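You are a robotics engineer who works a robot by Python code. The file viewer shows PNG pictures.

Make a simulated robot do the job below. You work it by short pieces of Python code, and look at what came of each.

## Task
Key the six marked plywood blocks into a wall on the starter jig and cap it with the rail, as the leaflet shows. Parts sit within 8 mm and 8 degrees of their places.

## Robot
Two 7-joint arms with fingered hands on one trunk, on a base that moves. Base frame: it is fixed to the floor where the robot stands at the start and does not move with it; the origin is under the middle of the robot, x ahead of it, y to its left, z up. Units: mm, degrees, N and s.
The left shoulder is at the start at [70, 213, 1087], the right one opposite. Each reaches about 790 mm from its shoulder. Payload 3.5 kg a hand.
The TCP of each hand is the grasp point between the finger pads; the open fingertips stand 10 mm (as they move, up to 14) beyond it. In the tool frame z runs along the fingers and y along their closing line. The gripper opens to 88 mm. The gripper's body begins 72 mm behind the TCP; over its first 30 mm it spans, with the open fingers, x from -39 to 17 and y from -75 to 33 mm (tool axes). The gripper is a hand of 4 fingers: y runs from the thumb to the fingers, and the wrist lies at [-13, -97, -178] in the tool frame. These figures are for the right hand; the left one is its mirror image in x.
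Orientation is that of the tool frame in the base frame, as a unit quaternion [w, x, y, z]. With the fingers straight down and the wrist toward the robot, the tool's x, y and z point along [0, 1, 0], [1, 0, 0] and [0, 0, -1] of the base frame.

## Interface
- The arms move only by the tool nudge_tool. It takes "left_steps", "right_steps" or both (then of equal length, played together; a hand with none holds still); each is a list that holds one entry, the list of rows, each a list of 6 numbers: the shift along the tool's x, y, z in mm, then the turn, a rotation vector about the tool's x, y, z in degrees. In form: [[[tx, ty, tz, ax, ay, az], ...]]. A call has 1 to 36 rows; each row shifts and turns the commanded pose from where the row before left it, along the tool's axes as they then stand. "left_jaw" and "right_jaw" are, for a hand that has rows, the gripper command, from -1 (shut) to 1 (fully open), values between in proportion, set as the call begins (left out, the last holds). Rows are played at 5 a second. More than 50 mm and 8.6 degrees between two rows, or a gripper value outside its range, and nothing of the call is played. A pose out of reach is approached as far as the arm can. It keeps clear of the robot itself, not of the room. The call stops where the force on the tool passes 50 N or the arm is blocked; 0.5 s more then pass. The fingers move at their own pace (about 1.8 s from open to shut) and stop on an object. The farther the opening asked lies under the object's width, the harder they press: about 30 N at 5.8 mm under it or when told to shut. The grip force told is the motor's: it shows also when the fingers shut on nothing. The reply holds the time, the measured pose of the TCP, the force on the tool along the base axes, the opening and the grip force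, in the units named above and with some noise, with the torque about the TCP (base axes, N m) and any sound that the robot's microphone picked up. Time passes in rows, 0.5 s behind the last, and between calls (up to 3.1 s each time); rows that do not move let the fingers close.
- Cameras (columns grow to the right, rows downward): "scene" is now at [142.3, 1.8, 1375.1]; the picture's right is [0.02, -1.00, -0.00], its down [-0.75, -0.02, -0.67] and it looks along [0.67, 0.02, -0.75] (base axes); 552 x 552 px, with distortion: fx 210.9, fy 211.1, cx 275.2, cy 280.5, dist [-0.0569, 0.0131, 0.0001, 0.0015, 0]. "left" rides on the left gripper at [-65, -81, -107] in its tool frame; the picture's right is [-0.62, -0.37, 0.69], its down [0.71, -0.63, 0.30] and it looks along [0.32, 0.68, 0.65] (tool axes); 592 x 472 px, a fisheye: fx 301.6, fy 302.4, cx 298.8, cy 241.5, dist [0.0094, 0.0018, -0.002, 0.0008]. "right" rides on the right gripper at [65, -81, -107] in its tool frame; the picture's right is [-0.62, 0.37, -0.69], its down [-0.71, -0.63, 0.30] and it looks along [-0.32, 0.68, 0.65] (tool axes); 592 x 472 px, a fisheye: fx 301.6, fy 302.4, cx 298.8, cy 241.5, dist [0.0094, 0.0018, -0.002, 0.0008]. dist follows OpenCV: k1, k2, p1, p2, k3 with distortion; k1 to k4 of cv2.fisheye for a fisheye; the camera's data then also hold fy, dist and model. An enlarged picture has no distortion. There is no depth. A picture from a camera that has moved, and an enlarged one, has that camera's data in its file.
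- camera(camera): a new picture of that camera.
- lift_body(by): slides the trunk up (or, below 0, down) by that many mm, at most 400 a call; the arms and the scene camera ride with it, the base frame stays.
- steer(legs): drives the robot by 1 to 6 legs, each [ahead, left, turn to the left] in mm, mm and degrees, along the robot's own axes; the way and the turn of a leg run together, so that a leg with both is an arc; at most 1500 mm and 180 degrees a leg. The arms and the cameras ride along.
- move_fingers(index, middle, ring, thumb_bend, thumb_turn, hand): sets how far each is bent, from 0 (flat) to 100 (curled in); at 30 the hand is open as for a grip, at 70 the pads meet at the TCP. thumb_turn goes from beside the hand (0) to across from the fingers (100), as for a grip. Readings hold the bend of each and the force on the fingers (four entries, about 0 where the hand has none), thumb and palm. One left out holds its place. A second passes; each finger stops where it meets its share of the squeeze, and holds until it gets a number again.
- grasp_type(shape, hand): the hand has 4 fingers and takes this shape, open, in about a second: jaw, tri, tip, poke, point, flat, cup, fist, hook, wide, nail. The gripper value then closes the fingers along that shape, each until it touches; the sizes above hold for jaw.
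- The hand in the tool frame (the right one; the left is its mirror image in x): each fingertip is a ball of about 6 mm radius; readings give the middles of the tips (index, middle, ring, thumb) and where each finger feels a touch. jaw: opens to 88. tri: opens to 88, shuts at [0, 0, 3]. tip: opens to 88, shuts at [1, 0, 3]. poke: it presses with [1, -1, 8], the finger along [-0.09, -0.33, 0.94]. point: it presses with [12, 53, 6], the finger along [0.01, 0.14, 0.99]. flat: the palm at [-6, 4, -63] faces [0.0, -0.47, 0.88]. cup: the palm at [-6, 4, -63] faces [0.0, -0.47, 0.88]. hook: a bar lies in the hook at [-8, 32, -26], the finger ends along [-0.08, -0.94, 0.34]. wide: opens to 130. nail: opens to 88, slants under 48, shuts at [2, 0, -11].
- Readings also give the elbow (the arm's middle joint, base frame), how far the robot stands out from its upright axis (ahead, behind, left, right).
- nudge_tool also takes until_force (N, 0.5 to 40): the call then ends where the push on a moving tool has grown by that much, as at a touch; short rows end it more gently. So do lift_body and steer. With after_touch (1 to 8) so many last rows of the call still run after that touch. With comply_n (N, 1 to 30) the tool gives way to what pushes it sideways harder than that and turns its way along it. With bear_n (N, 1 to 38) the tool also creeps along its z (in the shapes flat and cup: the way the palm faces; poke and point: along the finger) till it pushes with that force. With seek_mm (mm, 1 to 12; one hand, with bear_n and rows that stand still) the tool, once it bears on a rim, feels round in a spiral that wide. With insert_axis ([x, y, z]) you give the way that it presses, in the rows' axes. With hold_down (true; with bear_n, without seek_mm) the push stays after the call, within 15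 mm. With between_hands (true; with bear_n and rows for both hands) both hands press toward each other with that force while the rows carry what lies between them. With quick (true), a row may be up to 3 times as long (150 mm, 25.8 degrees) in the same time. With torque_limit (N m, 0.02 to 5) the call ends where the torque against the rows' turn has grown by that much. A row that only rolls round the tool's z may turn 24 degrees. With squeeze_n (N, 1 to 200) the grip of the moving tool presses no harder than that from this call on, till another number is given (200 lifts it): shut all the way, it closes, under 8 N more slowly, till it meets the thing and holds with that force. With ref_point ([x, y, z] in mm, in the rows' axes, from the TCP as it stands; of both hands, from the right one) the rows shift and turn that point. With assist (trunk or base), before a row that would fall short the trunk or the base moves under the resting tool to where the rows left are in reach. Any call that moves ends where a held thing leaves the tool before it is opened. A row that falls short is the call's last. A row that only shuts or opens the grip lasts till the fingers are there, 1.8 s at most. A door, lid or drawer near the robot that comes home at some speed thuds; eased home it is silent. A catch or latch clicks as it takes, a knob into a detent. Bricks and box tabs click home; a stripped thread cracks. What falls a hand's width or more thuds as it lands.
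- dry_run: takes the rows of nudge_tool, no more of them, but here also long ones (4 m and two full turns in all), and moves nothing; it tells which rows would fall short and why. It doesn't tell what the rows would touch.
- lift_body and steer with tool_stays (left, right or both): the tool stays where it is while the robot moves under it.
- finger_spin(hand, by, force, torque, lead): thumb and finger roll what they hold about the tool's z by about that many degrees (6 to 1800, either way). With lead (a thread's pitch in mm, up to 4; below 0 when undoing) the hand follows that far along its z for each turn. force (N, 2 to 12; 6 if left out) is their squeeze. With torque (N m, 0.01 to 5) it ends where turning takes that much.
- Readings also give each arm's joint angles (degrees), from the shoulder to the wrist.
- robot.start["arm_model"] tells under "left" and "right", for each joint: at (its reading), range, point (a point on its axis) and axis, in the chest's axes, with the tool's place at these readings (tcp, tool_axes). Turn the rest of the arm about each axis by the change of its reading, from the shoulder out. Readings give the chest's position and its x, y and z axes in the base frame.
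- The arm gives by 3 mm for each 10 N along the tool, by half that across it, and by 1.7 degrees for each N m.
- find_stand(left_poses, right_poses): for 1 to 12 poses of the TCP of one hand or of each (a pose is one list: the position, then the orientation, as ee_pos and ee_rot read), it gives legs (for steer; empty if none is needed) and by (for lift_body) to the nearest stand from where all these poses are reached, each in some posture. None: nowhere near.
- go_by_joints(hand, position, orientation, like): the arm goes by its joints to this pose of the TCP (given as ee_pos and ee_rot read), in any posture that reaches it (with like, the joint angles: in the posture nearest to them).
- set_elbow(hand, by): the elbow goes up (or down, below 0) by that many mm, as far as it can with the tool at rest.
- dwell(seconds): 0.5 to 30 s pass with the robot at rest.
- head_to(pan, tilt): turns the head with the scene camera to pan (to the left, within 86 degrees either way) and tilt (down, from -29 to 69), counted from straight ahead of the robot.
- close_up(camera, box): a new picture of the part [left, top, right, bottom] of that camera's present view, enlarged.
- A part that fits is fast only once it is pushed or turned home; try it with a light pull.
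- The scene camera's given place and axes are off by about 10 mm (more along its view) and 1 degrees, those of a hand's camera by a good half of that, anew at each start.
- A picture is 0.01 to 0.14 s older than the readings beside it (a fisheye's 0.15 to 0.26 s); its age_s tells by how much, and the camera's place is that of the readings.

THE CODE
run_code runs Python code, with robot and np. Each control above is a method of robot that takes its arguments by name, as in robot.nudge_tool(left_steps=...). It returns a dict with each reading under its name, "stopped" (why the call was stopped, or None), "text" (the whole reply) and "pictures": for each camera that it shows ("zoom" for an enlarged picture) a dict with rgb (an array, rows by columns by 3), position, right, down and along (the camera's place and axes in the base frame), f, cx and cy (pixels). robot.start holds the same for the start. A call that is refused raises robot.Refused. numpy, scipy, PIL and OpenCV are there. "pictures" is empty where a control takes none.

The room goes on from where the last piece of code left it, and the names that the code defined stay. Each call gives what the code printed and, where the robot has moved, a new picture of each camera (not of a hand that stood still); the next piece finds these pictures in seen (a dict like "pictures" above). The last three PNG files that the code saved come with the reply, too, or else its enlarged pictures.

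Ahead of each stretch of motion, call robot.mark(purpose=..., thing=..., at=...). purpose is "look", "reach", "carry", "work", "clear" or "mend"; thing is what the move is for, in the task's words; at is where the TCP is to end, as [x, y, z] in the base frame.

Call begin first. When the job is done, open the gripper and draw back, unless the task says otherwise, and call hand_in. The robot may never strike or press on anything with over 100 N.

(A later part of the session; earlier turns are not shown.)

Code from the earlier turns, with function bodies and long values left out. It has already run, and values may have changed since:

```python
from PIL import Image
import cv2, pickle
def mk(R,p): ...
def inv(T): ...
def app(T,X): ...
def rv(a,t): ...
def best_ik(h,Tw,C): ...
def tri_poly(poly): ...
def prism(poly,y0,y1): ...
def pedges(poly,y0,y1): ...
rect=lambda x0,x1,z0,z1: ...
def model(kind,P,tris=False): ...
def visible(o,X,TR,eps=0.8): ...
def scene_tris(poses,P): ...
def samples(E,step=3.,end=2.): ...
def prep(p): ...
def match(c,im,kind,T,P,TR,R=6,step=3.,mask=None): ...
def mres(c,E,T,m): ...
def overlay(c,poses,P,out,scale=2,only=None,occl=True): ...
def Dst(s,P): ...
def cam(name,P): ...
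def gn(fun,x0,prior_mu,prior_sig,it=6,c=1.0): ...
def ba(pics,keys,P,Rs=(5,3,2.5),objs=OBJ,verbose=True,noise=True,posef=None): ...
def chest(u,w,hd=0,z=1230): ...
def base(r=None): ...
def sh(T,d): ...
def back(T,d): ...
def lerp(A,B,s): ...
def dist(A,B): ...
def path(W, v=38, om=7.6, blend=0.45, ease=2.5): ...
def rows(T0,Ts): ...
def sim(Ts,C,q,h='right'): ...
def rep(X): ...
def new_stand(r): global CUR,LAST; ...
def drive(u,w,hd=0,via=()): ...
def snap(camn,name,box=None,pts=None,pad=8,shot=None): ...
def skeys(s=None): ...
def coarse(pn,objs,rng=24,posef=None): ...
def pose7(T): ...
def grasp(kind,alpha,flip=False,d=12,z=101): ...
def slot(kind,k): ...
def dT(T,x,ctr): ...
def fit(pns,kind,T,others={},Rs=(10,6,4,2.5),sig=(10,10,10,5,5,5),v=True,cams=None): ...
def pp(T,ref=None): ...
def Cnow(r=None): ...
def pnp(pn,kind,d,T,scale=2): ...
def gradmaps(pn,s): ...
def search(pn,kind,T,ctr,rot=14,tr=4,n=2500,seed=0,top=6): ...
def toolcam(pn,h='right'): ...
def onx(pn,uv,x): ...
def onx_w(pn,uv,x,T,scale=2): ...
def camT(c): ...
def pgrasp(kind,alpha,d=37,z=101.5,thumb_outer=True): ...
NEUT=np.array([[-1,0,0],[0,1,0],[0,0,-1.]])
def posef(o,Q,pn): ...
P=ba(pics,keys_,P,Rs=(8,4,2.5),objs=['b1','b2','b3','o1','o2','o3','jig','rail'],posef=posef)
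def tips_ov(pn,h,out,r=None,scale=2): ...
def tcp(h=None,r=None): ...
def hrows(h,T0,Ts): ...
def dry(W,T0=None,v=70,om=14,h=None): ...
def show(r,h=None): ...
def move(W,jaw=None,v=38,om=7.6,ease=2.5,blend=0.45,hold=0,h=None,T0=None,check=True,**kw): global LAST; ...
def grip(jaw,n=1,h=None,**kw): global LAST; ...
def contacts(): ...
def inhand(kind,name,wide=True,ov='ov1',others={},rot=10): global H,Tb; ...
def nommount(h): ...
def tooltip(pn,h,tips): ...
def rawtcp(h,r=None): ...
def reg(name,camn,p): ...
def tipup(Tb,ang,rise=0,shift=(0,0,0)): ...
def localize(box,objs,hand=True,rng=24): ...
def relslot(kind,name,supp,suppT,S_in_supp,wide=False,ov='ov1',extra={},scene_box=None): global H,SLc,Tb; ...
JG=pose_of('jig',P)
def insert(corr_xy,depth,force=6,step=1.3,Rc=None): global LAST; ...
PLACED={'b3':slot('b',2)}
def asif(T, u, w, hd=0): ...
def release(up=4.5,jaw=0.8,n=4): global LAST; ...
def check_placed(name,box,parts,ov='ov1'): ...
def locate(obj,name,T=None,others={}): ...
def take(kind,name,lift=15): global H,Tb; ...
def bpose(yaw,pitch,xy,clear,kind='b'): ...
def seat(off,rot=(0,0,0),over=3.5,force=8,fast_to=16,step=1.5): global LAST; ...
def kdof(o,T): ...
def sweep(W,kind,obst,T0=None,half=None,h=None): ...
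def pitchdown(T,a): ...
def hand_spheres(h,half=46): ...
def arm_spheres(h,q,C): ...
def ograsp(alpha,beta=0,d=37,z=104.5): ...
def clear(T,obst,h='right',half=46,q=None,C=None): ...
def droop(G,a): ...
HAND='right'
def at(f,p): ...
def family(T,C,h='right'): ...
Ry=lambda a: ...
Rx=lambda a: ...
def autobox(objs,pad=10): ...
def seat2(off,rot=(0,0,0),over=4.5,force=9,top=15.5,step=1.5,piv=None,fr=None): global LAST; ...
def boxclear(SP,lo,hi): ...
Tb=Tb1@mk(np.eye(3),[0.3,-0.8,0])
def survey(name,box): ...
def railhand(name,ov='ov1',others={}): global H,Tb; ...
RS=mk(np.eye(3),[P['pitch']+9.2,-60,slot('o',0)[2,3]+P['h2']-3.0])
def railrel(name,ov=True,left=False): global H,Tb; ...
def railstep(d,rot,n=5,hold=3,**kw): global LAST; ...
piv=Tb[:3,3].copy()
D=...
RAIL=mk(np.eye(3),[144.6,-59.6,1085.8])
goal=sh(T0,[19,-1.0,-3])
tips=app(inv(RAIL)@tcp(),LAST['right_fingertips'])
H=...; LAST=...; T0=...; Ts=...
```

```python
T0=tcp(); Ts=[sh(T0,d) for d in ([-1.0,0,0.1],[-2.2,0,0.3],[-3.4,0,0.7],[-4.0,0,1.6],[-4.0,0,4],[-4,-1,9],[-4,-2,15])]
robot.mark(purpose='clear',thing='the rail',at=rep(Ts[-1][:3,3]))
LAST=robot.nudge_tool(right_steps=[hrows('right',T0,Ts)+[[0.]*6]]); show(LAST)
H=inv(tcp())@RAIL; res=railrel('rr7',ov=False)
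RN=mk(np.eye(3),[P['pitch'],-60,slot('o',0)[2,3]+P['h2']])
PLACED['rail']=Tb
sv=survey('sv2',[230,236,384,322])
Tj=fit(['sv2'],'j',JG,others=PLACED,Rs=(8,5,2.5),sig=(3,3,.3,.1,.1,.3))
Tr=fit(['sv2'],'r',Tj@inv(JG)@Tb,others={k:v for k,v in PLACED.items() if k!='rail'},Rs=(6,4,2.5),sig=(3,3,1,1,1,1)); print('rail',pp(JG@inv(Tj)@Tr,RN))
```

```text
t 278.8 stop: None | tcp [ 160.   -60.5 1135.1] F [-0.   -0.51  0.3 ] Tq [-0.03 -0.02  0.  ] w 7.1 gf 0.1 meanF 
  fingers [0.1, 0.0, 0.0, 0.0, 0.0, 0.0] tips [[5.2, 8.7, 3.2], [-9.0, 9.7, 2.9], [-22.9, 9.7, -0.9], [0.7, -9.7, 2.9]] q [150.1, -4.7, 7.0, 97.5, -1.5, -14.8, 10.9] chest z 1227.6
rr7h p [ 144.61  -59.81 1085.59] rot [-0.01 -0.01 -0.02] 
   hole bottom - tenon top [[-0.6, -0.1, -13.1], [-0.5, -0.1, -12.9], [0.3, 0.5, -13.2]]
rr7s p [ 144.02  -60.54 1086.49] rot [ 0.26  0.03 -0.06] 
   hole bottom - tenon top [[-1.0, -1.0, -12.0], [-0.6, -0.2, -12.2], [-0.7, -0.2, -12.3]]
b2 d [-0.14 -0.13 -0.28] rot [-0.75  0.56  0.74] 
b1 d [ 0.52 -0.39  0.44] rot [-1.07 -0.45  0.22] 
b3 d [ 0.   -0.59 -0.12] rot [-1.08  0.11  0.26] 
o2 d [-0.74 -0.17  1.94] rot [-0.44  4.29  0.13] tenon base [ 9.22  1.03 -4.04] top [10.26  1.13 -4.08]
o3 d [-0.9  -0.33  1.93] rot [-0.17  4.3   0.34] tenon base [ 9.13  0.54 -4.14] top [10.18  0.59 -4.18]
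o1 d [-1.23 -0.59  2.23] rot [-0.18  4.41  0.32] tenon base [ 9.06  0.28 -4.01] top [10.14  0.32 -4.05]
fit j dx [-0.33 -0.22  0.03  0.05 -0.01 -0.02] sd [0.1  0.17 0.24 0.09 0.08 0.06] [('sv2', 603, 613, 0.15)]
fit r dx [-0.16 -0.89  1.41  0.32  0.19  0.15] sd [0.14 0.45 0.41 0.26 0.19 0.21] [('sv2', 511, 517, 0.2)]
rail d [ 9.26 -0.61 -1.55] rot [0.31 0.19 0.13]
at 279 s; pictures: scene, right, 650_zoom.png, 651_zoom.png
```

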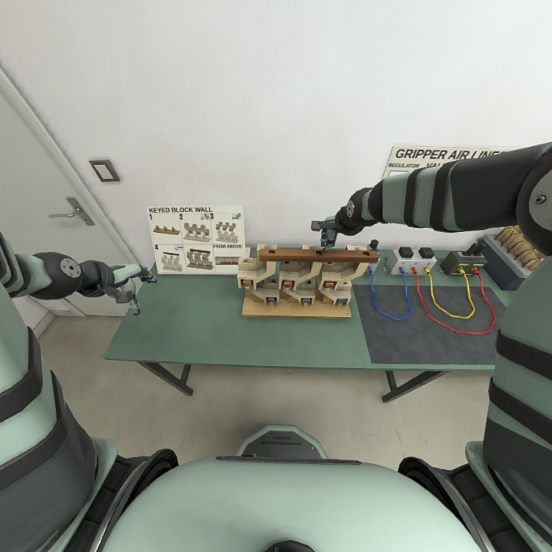

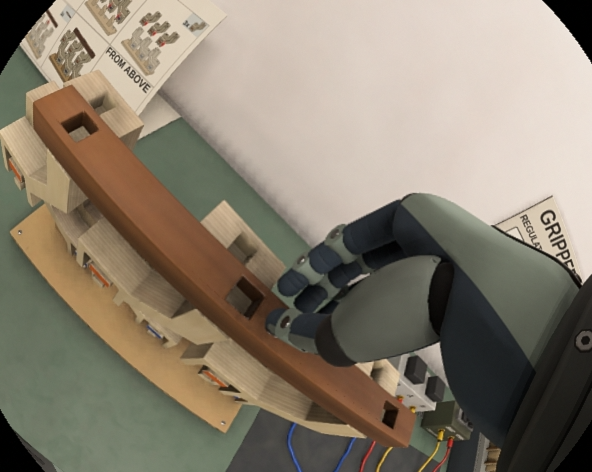

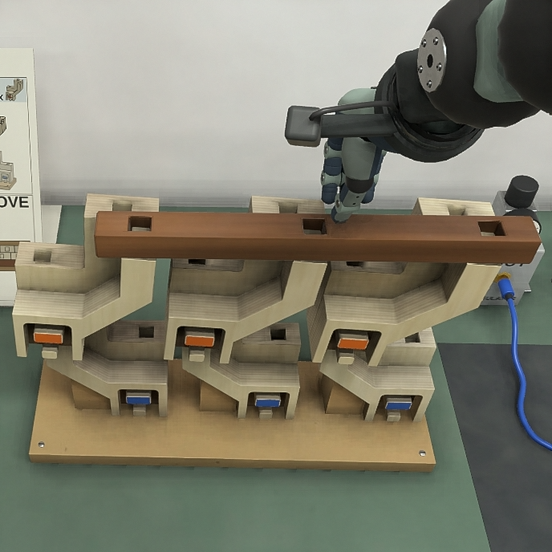

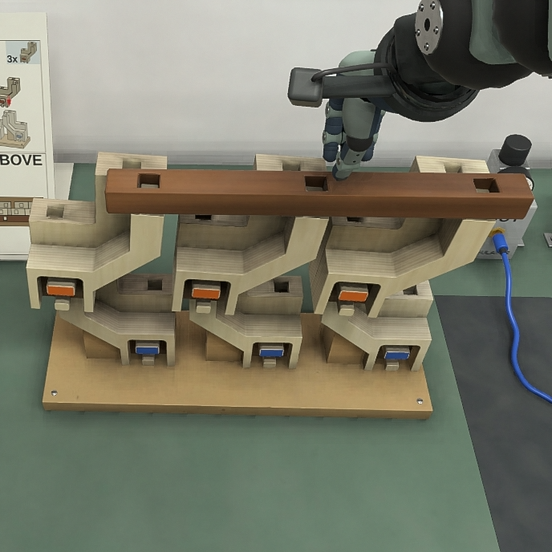

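```python
print({k:round(float(v),2) for k,v in P.items() if not re.match(r's\d',k)} if 're' in globals() else {k:round(float(v),2) for k,v in P.items() if not (k[0]=='s' and k[1:2].isdigit())})
pts=np.array([[-85,-45,815],[-20,-45,815],[-85,10,890],[-20,-45,890]])
snap('left','wz',pts=pts,pad=3); a=cam('wz',P)['rgb']
snap('scene','wz2',pts=pts,pad=2); b=cam('wz2',P)['rgb']
snap('scene','wz3',pts=pts+[135,0,0],pad=2); c_=cam('wz3',P)['rgb']
Image.fromarray(np.hstack([cv2.resize((255*(x/255.)**0.7).astype(np.uint8),(640,640),interpolation=cv2.INTER_CUBIC) for x in (a,b,c_)])).save('ov1.png')
```

```text
{'a': 29.82, 'h1': 59.51, 'x3': -30.01, 'x4': -62.58, 'z4': 89.68, 'h2': 135.66, 'xl': -89.71, 'z7': 86.78, 'z8': 31.14, 'h3': 89.42, 'xb': -30.22, 'h4': 149.5, 'L': 29.46, 'T': 800.33, 'pitch': 135.13, 'pt': 16.9, 'px0': -112.74, 'px1': 307.08, 'py0': -94.22, 'py1': 35.69, 'wx0': -69.74, 'wx1': -31.31, 'wy0': -35.96, 'wy1': 7.83, 'wz0': 67.75, 'wz1': 32.74, 'pg': 7.59, 'pgh': 12.95, 'rl': 169.02, 'rw': 14.24, 'rh': 23.22, 'hh': 8.69, 'ho': 0.44, 'b1x': -535.67, 'b1y': -218.15, 'b1r': -87.24, 'b2x': -447.78, 'b2y': 91.25, 'b2r': 181.42, 'b3x': -214.34, 'b3y': -167.83, 'b3r': 3.55, 'o1x': -157.93, 'o1y': -159.22, 'o1r': -89.54, 'o2x': -95.83, 'o2y': 193.49, 'o2r': -95.94, 'o3x': 182.3, 'o3y': 108.35, 'o3r': 1.28, 'jigx': 0.0, 'jigy': 0.0, 'jigr': 0.0, 'railx': 222.0, 'raily': -186.72, 'railr': 0.93, 'scene0': -6.61, 'scene1': 3.82, 'scene2': -7.11, 'scene3': -1.46, 'scene4': -0.8, 'scene5': 0.43, 'left0': -4.8, 'left1': 4.77, 'left2': -2.35, 'left3': -0.08, 'left4': -0.21, 'left5': 0.34, 'right0': -0.28, 'right1': -0.69, 'right2': 4.28, 'right3': 0.58, 'right4': -0.66, 'right5': -0.12, 'tx': -76.43, 'ty': -15.11, 'tw': 7.35, 'th': 13.93, 'pk': 21.14, 'pkz': 48.84, 'pkd': 15.0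, 'n_left0_0': -0.48, 'n_left0_1': -0.31, 'n_left0_2': -0.19, 'n_left0_3': -0.05, 'n_left0_4': -0.06, 'n_left0_5': -0.07, 'n_left1_0': -0.82, 'n_left1_1': 0.77, 'n_left1_2': -0.76, 'n_left1_3': 0.19, 'n_left1_4': -0.04, 'n_left1_5': 0.21, 'n_right0_0': -0.17, 'n_right0_1': 0.2, 'n_right0_2': -0.07, 'n_right0_3': -0.01, 'n_right0_4': 0.04, 'n_right0_5': 0.05, 'n_right1_0': 0.33, 'n_right1_1': 0.27, 'n_right1_2': -0.39, 'n_right1_3': 0.07, 'n_right1_4': 0.03, 'n_right1_5': 0.02, 'n_scene0_0': -0.12, 'n_scene0_1': 0.29, 'n_scene0_2': -0.06, 'n_scene0_3': -0.06, 'n_scene0_4': 0.01, 'n_scene0_5': 0.09, 'n_scene1_0': 0.56, 'n_scene1_1': -0.58, 'n_scene1_2': 0.86, 'n_scene1_3': 0.04, 'n_scene1_4': -0.06, 'n_scene1_5': -0.08, 'n_left2_106_0': 0.86, 'n_left2_106_1': 0.09, 'n_left2_106_2': 0.46, 'n_left2_106_3': -0.08, 'n_left2_106_4': 0.12, 'n_left2_106_5': 0.03, 'n_right2_106_0': -0.27, 'n_right2_106_1': -0.43, 'n_right2_106_2': 1.07, 'n_right2_106_3': -0.06, 'n_right2_106_4': -0.06, 'n_right2_106_5': -0.08, 'n_scene2_106_0': -0.56, 'n_scene2_106_1': 0.43, 'n_scene2_106_2': -0.53, 'n_scene2_106_3': -0.02, 'n_scene2_106_4': 0.02, 'n_scene2_106_5': 0.01, 'n_right2_151_0': -0.07, 'n_right2_151_1': -0.07, 'n_right2_151_2': -0.54, 'n_right2_151_3': 0.04, 'n_right2_151_4': 0.01, 'n_right2_151_5': 0.02, 'n_left3_286_0': -0.23, 'n_left3_286_1': -0.0, 'n_left3_286_2': -0.25, 'n_left3_286_3': -0.04, 'n_left3_286_4': -0.0, 'n_left3_286_5': -0.1, 'n_scene3_286_0': 0.16, 'n_scene3_286_1': -0.1, 'n_scene3_286_2': 0.23, 'n_scene3_286_3': 0.03, 'n_scene3_286_4': 0.07, 'n_scene3_286_5': 0.04, 'n_left4_414_0': 0.34, 'n_left4_414_1': -0.57, 'n_left4_414_2': 0.77, 'n_left4_414_3': 0.02, 'n_left4_414_4': -0.04, 'n_left4_414_5': -0.01, 'n_scene4_414_0': -0.15, 'n_scene4_414_1': 0.21, 'n_scene4_414_2':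 -0.45, 'n_scene4_414_3': -0.03, 'n_scene4_414_4': 0.01, 'n_scene4_414_5': 0.02, 'n_left4_458_0': 0.3, 'n_left4_458_1': 0.07, 'n_left4_458_2': -0.0, 'n_left4_458_3': -0.04, 'n_left4_458_4': 0.02, 'n_left4_458_5': -0.04, 'n_right3_334_0': 0.17, 'n_right3_334_1': 0.02, 'n_right3_334_2': -0.06, 'n_right3_334_3': -0.02, 'n_right3_334_4': -0.04, 'n_right3_334_5': -0.02, 'n_scene4_458_0': -0.04, 'n_scene4_458_1': 0.06, 'n_scene4_458_2': -0.12, 'n_scene4_458_3': -0.03, 'n_scene4_458_4': -0.05, 'n_scene4_458_5': 0.02, 'n_left5_580_0': -0.07, 'n_left5_580_1': -0.58, 'n_left5_580_2': -0.12, 'n_left5_580_3': -0.14, 'n_left5_580_4': -0.08, 'n_left5_580_5': 0.1, 'n_scene5_580_0': -0.26, 'n_scene5_580_1': -0.17, 'n_scene5_580_2': 0.46, 'n_scene5_580_3': 0.05, 'n_scene5_580_4': 0.05, 'n_scene5_580_5': 0.05, 'n_left6_765_0': 0.95, 'n_left6_765_1': 1.06, 'n_left6_765_2': 1.5, 'n_left6_765_3': -0.13, 'n_left6_765_4': 0.07, 'n_left6_765_5': -0.12, 'n_scene6_765_0': -0.51, 'n_scene6_765_1': 0.19, 'n_scene6_765_2': 0.23, 'n_scene6_765_3': 0.03, 'n_scene6_765_4': 0.07, 'n_scene6_765_5': 0.06, 'n_left7_923_0': 0.3, 'n_left7_923_1': -0.08, 'n_left7_923_2': -0.09, 'n_left7_923_3': -0.12, 'n_left7_923_4': 0.0, 'n_left7_923_5': -0.02, 'n_scene7_923_0': 0.12, 'n_scene7_923_1': 0.04, 'n_scene7_923_2': -0.07, 'n_scene7_923_3': -0.0, 'n_scene7_923_4': 0.05, 'n_scene7_923_5': 0.08, 'n_left8_1091_0': 0.63, 'n_left8_1091_1': 0.75, 'n_left8_1091_2': 0.02, 'n_left8_1091_3': -0.11, 'n_left8_1091_4': 0.04, 'n_left8_1091_5': -0.05, 'n_scene8_1091_0': -0.7, 'n_scene8_1091_1': 0.13, 'n_scene8_1091_2': 0.07, 'n_scene8_1091_3': 0.01, 'n_scene8_1091_4': 0.02, 'n_scene8_1091_5': -0.02, 'n_left9_1268_0': -0.01, 'n_left9_1268_1': -1.06, 'n_left9_1268_2': 0.79, 'n_left9_1268_3': -0.1, 'n_left9_1268_4': 0.02, 'n_left9_1268_5':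 0.03, 'n_scene9_1268_0': -1.23, 'n_scene9_1268_1': -0.11, 'n_scene9_1268_2': -0.02, 'n_scene9_1268_3': 0.0, 'n_scene9_1268_4': -0.03, 'n_scene9_1268_5': 0.01, 'n_scene10_1417_0': 0.0, 'n_scene10_1417_1': 0.14, 'n_scene10_1417_2': 0.15, 'n_scene10_1417_3': 0.04, 'n_scene10_1417_4': -0.01, 'n_scene10_1417_5': 0.01, 'n_scene11_1586_0': -0.0, 'n_scene11_1586_1': -0.0, 'n_scene11_1586_2': -0.0, 'n_scene11_1586_3': 0.01, 'n_scene11_1586_4': 0.0, 'n_scene11_1586_5': -0.0, 'n_scene12_1841_0': 0.0, 'n_scene12_1841_1': 0.4, 'n_scene12_1841_2': 0.46, 'n_scene12_1841_3': 0.01, 'n_scene12_1841_4': 0.02, 'n_scene12_1841_5': -0.02, 'n_scene13_2009_0': 0.0, 'n_scene13_2009_1': -0.06, 'n_scene13_2009_2': -0.06, 'n_scene13_2009_3': -0.04, 'n_scene13_2009_4': -0.03, 'n_scene13_2009_5': 0.03, 'n_scene14_2159_0': 0.0, 'n_scene14_2159_1': -0.05, 'n_scene14_2159_2': -0.07, 'n_scene14_2159_3': 0.03, 'n_scene14_2159_4': 0.03, 'n_scene14_2159_5': -0.03, 'n_scene15_2295_0': 0.0, 'n_scene15_2295_1': 0.18, 'n_scene15_2295_2': 0.2, 'n_scene15_2295_3': -0.01, 'n_scene15_2295_4': -0.03, 'n_scene15_2295_5': 0.02, 'n_scene16_2486_0': -0.0, 'n_scene16_2486_1': 0.16, 'n_scene16_2486_2': 0.17, 'n_scene16_2486_3': 0.02, 'n_scene16_2486_4': 0.01, 'n_scene16_2486_5': -0.01}
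at 279 s; pictures: ov1.png
```

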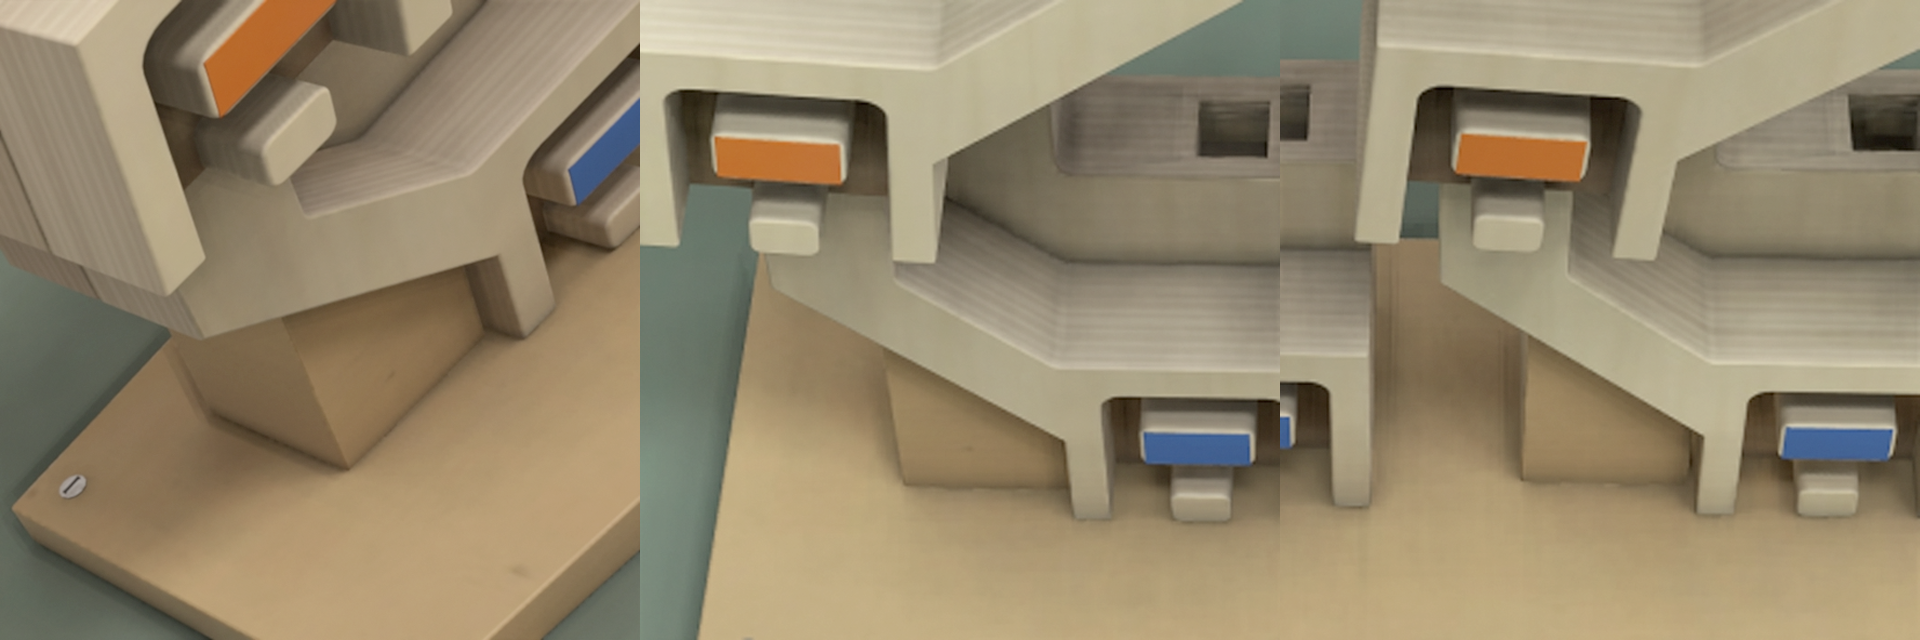

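```python
import inspect
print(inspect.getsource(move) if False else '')
T0=tcp()
print(HAND, np.round(T0[:3,3],1))
PK=mk(NEUT,app(base(),[430,-310,1140]))
print(np.round(PK,2))
W=[sh(T0,[15,-25,35]),PK]
print(np.round(W[0],2))
try:
    print(dry(W))
except Exception as e:
    print('dry err',e)
```

```text
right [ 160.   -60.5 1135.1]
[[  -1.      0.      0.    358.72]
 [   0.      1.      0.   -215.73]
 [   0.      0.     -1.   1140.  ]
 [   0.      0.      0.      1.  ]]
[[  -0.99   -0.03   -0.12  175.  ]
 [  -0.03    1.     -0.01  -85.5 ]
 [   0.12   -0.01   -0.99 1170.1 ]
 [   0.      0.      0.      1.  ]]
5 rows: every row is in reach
at 279 s; pictures: scene
```

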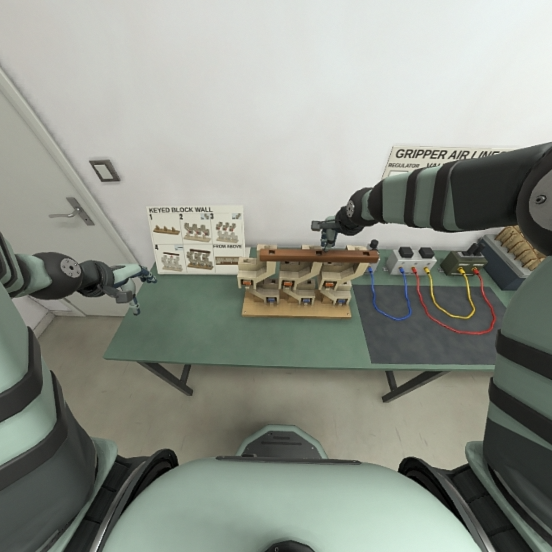

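```python
from PIL import Image
r=robot.close_up(camera='scene',box=[230,226,390,326])
Image.fromarray(r['pictures']['zoom']['rgb']).save('fin_wall.png')
r=robot.close_up(camera='scene',box=[144,196,250,280])
Image.fromarray(r['pictures']['zoom']['rgb']).save('fin_leaf.png')
for k,v in PLACED.items():
    print(k, np.round(v,1) if hasattr(v,'shape') else v)
```

```text
b3 [[  1.    0.    0.  270.3]
 [  0.    1.    0.  -15. ]
 [  0.    0.    1.  817.2]
 [  0.    0.    0.    1. ]]
b1 [[  1.   -0.    0.  135.2]
 [  0.    1.    0.  -15.2]
 [  0.    0.    1.  817.4]
 [  0.    0.    0.    1. ]]
b2 [[  1.   -0.    0.    0.2]
 [  0.    1.    0.  -15. ]
 [  0.    0.    1.  817.4]
 [  0.    0.    0.    1. ]]
o2 [[  1.   -0.    0.1 -77.3]
 [  0.    1.    0.  -44.8]
 [ -0.1  -0.    1.  954.7]
 [  0.    0.    0.    1. ]]
o3 [[  1.    0.    0.1  58.5]
 [ -0.    1.    0.  -44.7]
 [ -0.1  -0.    1.  954.4]
 [  0.    0.    0.    1. ]]
o1 [[  1.   -0.    0.1 192.9]
 [  0.    1.   -0.  -45.2]
 [ -0.1   0.    1.  954.6]
 [  0.    0.    0.    1. ]]
rail [[   1.     0.    -0.   144.6]
 [  -0.     1.     0.   -59.8]
 [   0.    -0.     1.  1085.6]
 [   0.     0.     0.     1. ]]
at 279 s; pictures: fin_wall.png, fin_leaf.png
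```

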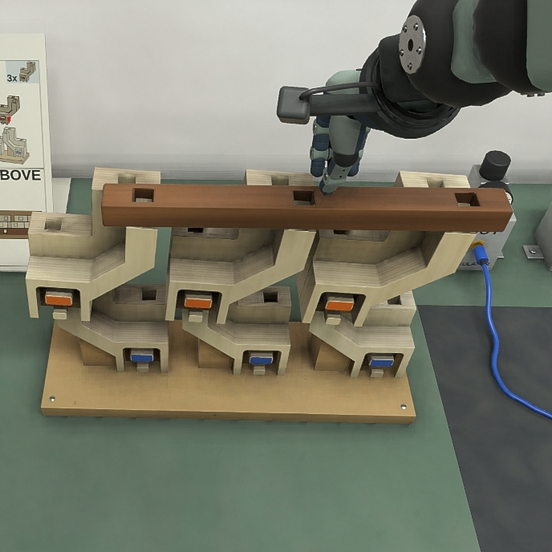

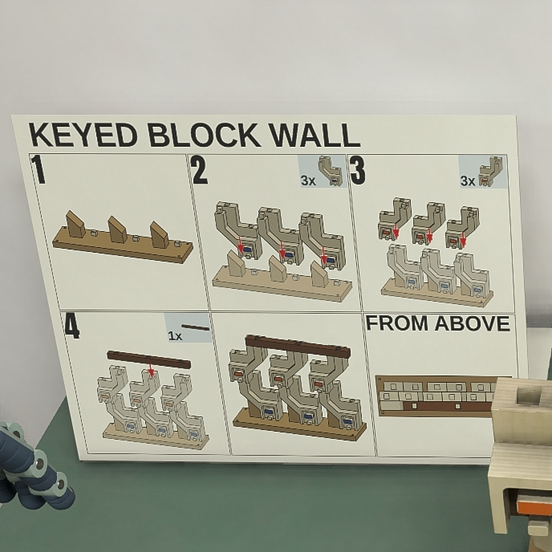

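```python
T0=tcp()
PK=mk(NEUT,app(base(),[430,-310,1140]))
robot.mark(purpose='clear',thing='the finished wall',at=rep(PK[:3,3]))
r=move([sh(T0,[15,-25,35]),PK],jaw=0.9,v=34)
print(np.round(tcp()[:3,3],1))
print(LAST['text'][:900] if isinstance(LAST,dict) and 'text' in LAST else '')
```

```text
t 281.2 stop: None | tcp [ 355.86 -213.98 1136.5 ] F [-0.38 -1.19  0.1 ] Tq [ 0.   -0.02 -0.03] w 80.8 gf 0.1 meanF 
  fingers [0.1, 0.0, 0.1, 0.1, 0.1, 0.1] tips [[4.5, 43.6, 4.7], [-9.0, 47.7, 3.5], [-22.1, 48.7, 0.4], [-0.1, -49.1, 0.7]] q [169.9, -2.4, -30.8, 131.3, -23.5, -5.7, -17.7] chest z 1228.9
  rows 10 err to goal [-2.87  1.75 -3.5 ] 0.19
[ 355.9 -214.  1136.5]
clock: 281.2
left_ee_pos: [624.8, -251.7, 1126.6]
left_ee_rot: [-0.001, 0.089, 0.996, 0.002]
left_force: [-0.2, 0.6, 0.0]
left_torque: [-0.01, -0.01, -0.01]
left_grip_width: 81.4
left_gripper_force: 0.1
left_shape: jaw
left_bend: [34.0, 34.0, 34.0, 23.0, 97.0]
left_finger forces: [0.0, 0.1, 0.0, 0.0, 0.1, 0.1]
left_fingertips: [[-4.4, 44.5, 3.6], [10.0, 45.4, 3.4], [23.8, 45.7, -0.1], [-0.2, -46.3, 2.4]]
left_joint angles: [159.0, -9.7, -49.0, 131.2, -44.4, -3.6, -21.4]
left_elbow: [731.3, -501.8, 1494.9]
right_ee_pos: [1258.1, -353.7, 1136.5]
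right_ee_rot: [0.001, 0.093, 0.996, 0.001]
right_force: [-0.6, -1.1, 0.1]
right_torque: [0.0, -0.02, -0.03]
right_grip_width: 80.8
right_gripper_force: 0.1
right_shape: jaw
right_bend: [34.0, 32.0, 32.0, 34.0, 98.0]
right_finger forces: [0.1, 0.0, 0.1, 0.1, 0.1, 0.1]
right_fingertips: [[4.5, 43.6, 4.7], [-9.0, 47.7, 3.5], [-22.1, 48.7, 0.4], [-0.1,
at 281 s; pictures: scene, right
```

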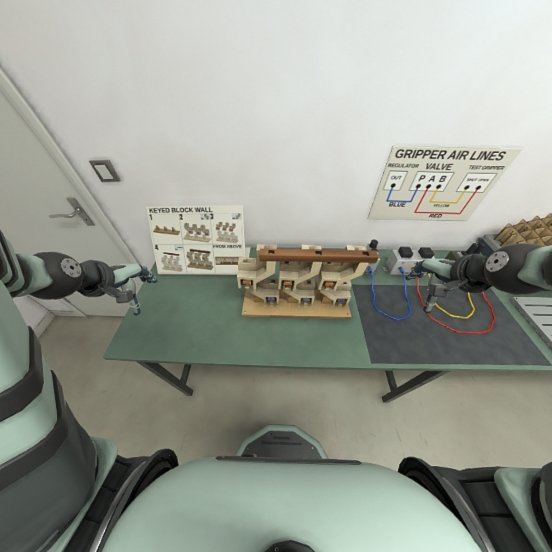

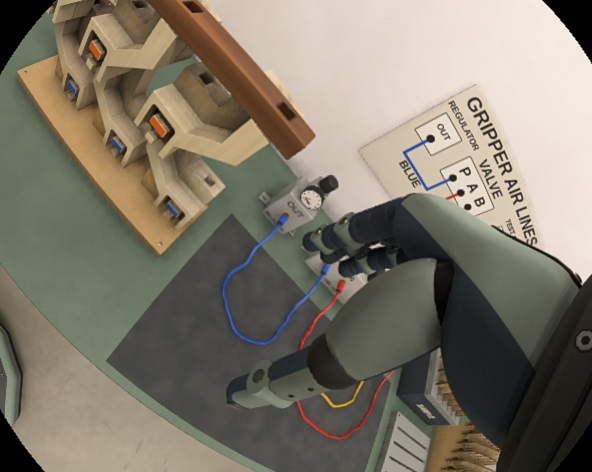

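```python
r=robot.close_up(camera='scene',box=[230,226,390,326])
Image.fromarray(r['pictures']['zoom']['rgb']).save('fin_wall2.png')
try:
    survey('fin_survey',[230,236,384,322])
except Exception as e:
    print('survey err',repr(e))
```

```text
b2 d [-0.27  0.69 -0.14] rot [0.08 0.5  0.69] 
b1 d [ 0.54 -0.58  0.38] rot [-1.03 -0.44  0.07] 
b3 d [ 0.07 -0.61 -0.04] rot [-1.03  0.01  0.12] 
o2 d [-0.75 -0.07  1.93] rot [-0.35  4.27  0.16] tenon base [ 9.18  0.97 -4.05] top [10.22  1.06 -4.09]
o3 d [-0.82 -0.48  2.06] rot [-0.14  4.21  0.28] tenon base [ 9.    0.24 -3.89] top [10.03  0.28 -3.92]
o1 d [-1.24 -0.61  2.21] rot [-0.2   4.4   0.25] tenon base [ 9.02  0.21 -4.01] top [10.09  0.26 -4.05]
at 281 s; pictures: fin_wall2.png
```

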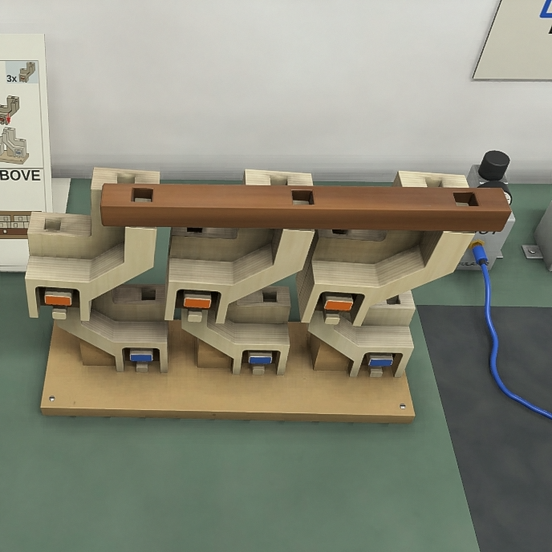

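Request:
hand_in()

```text
Handed in.
```

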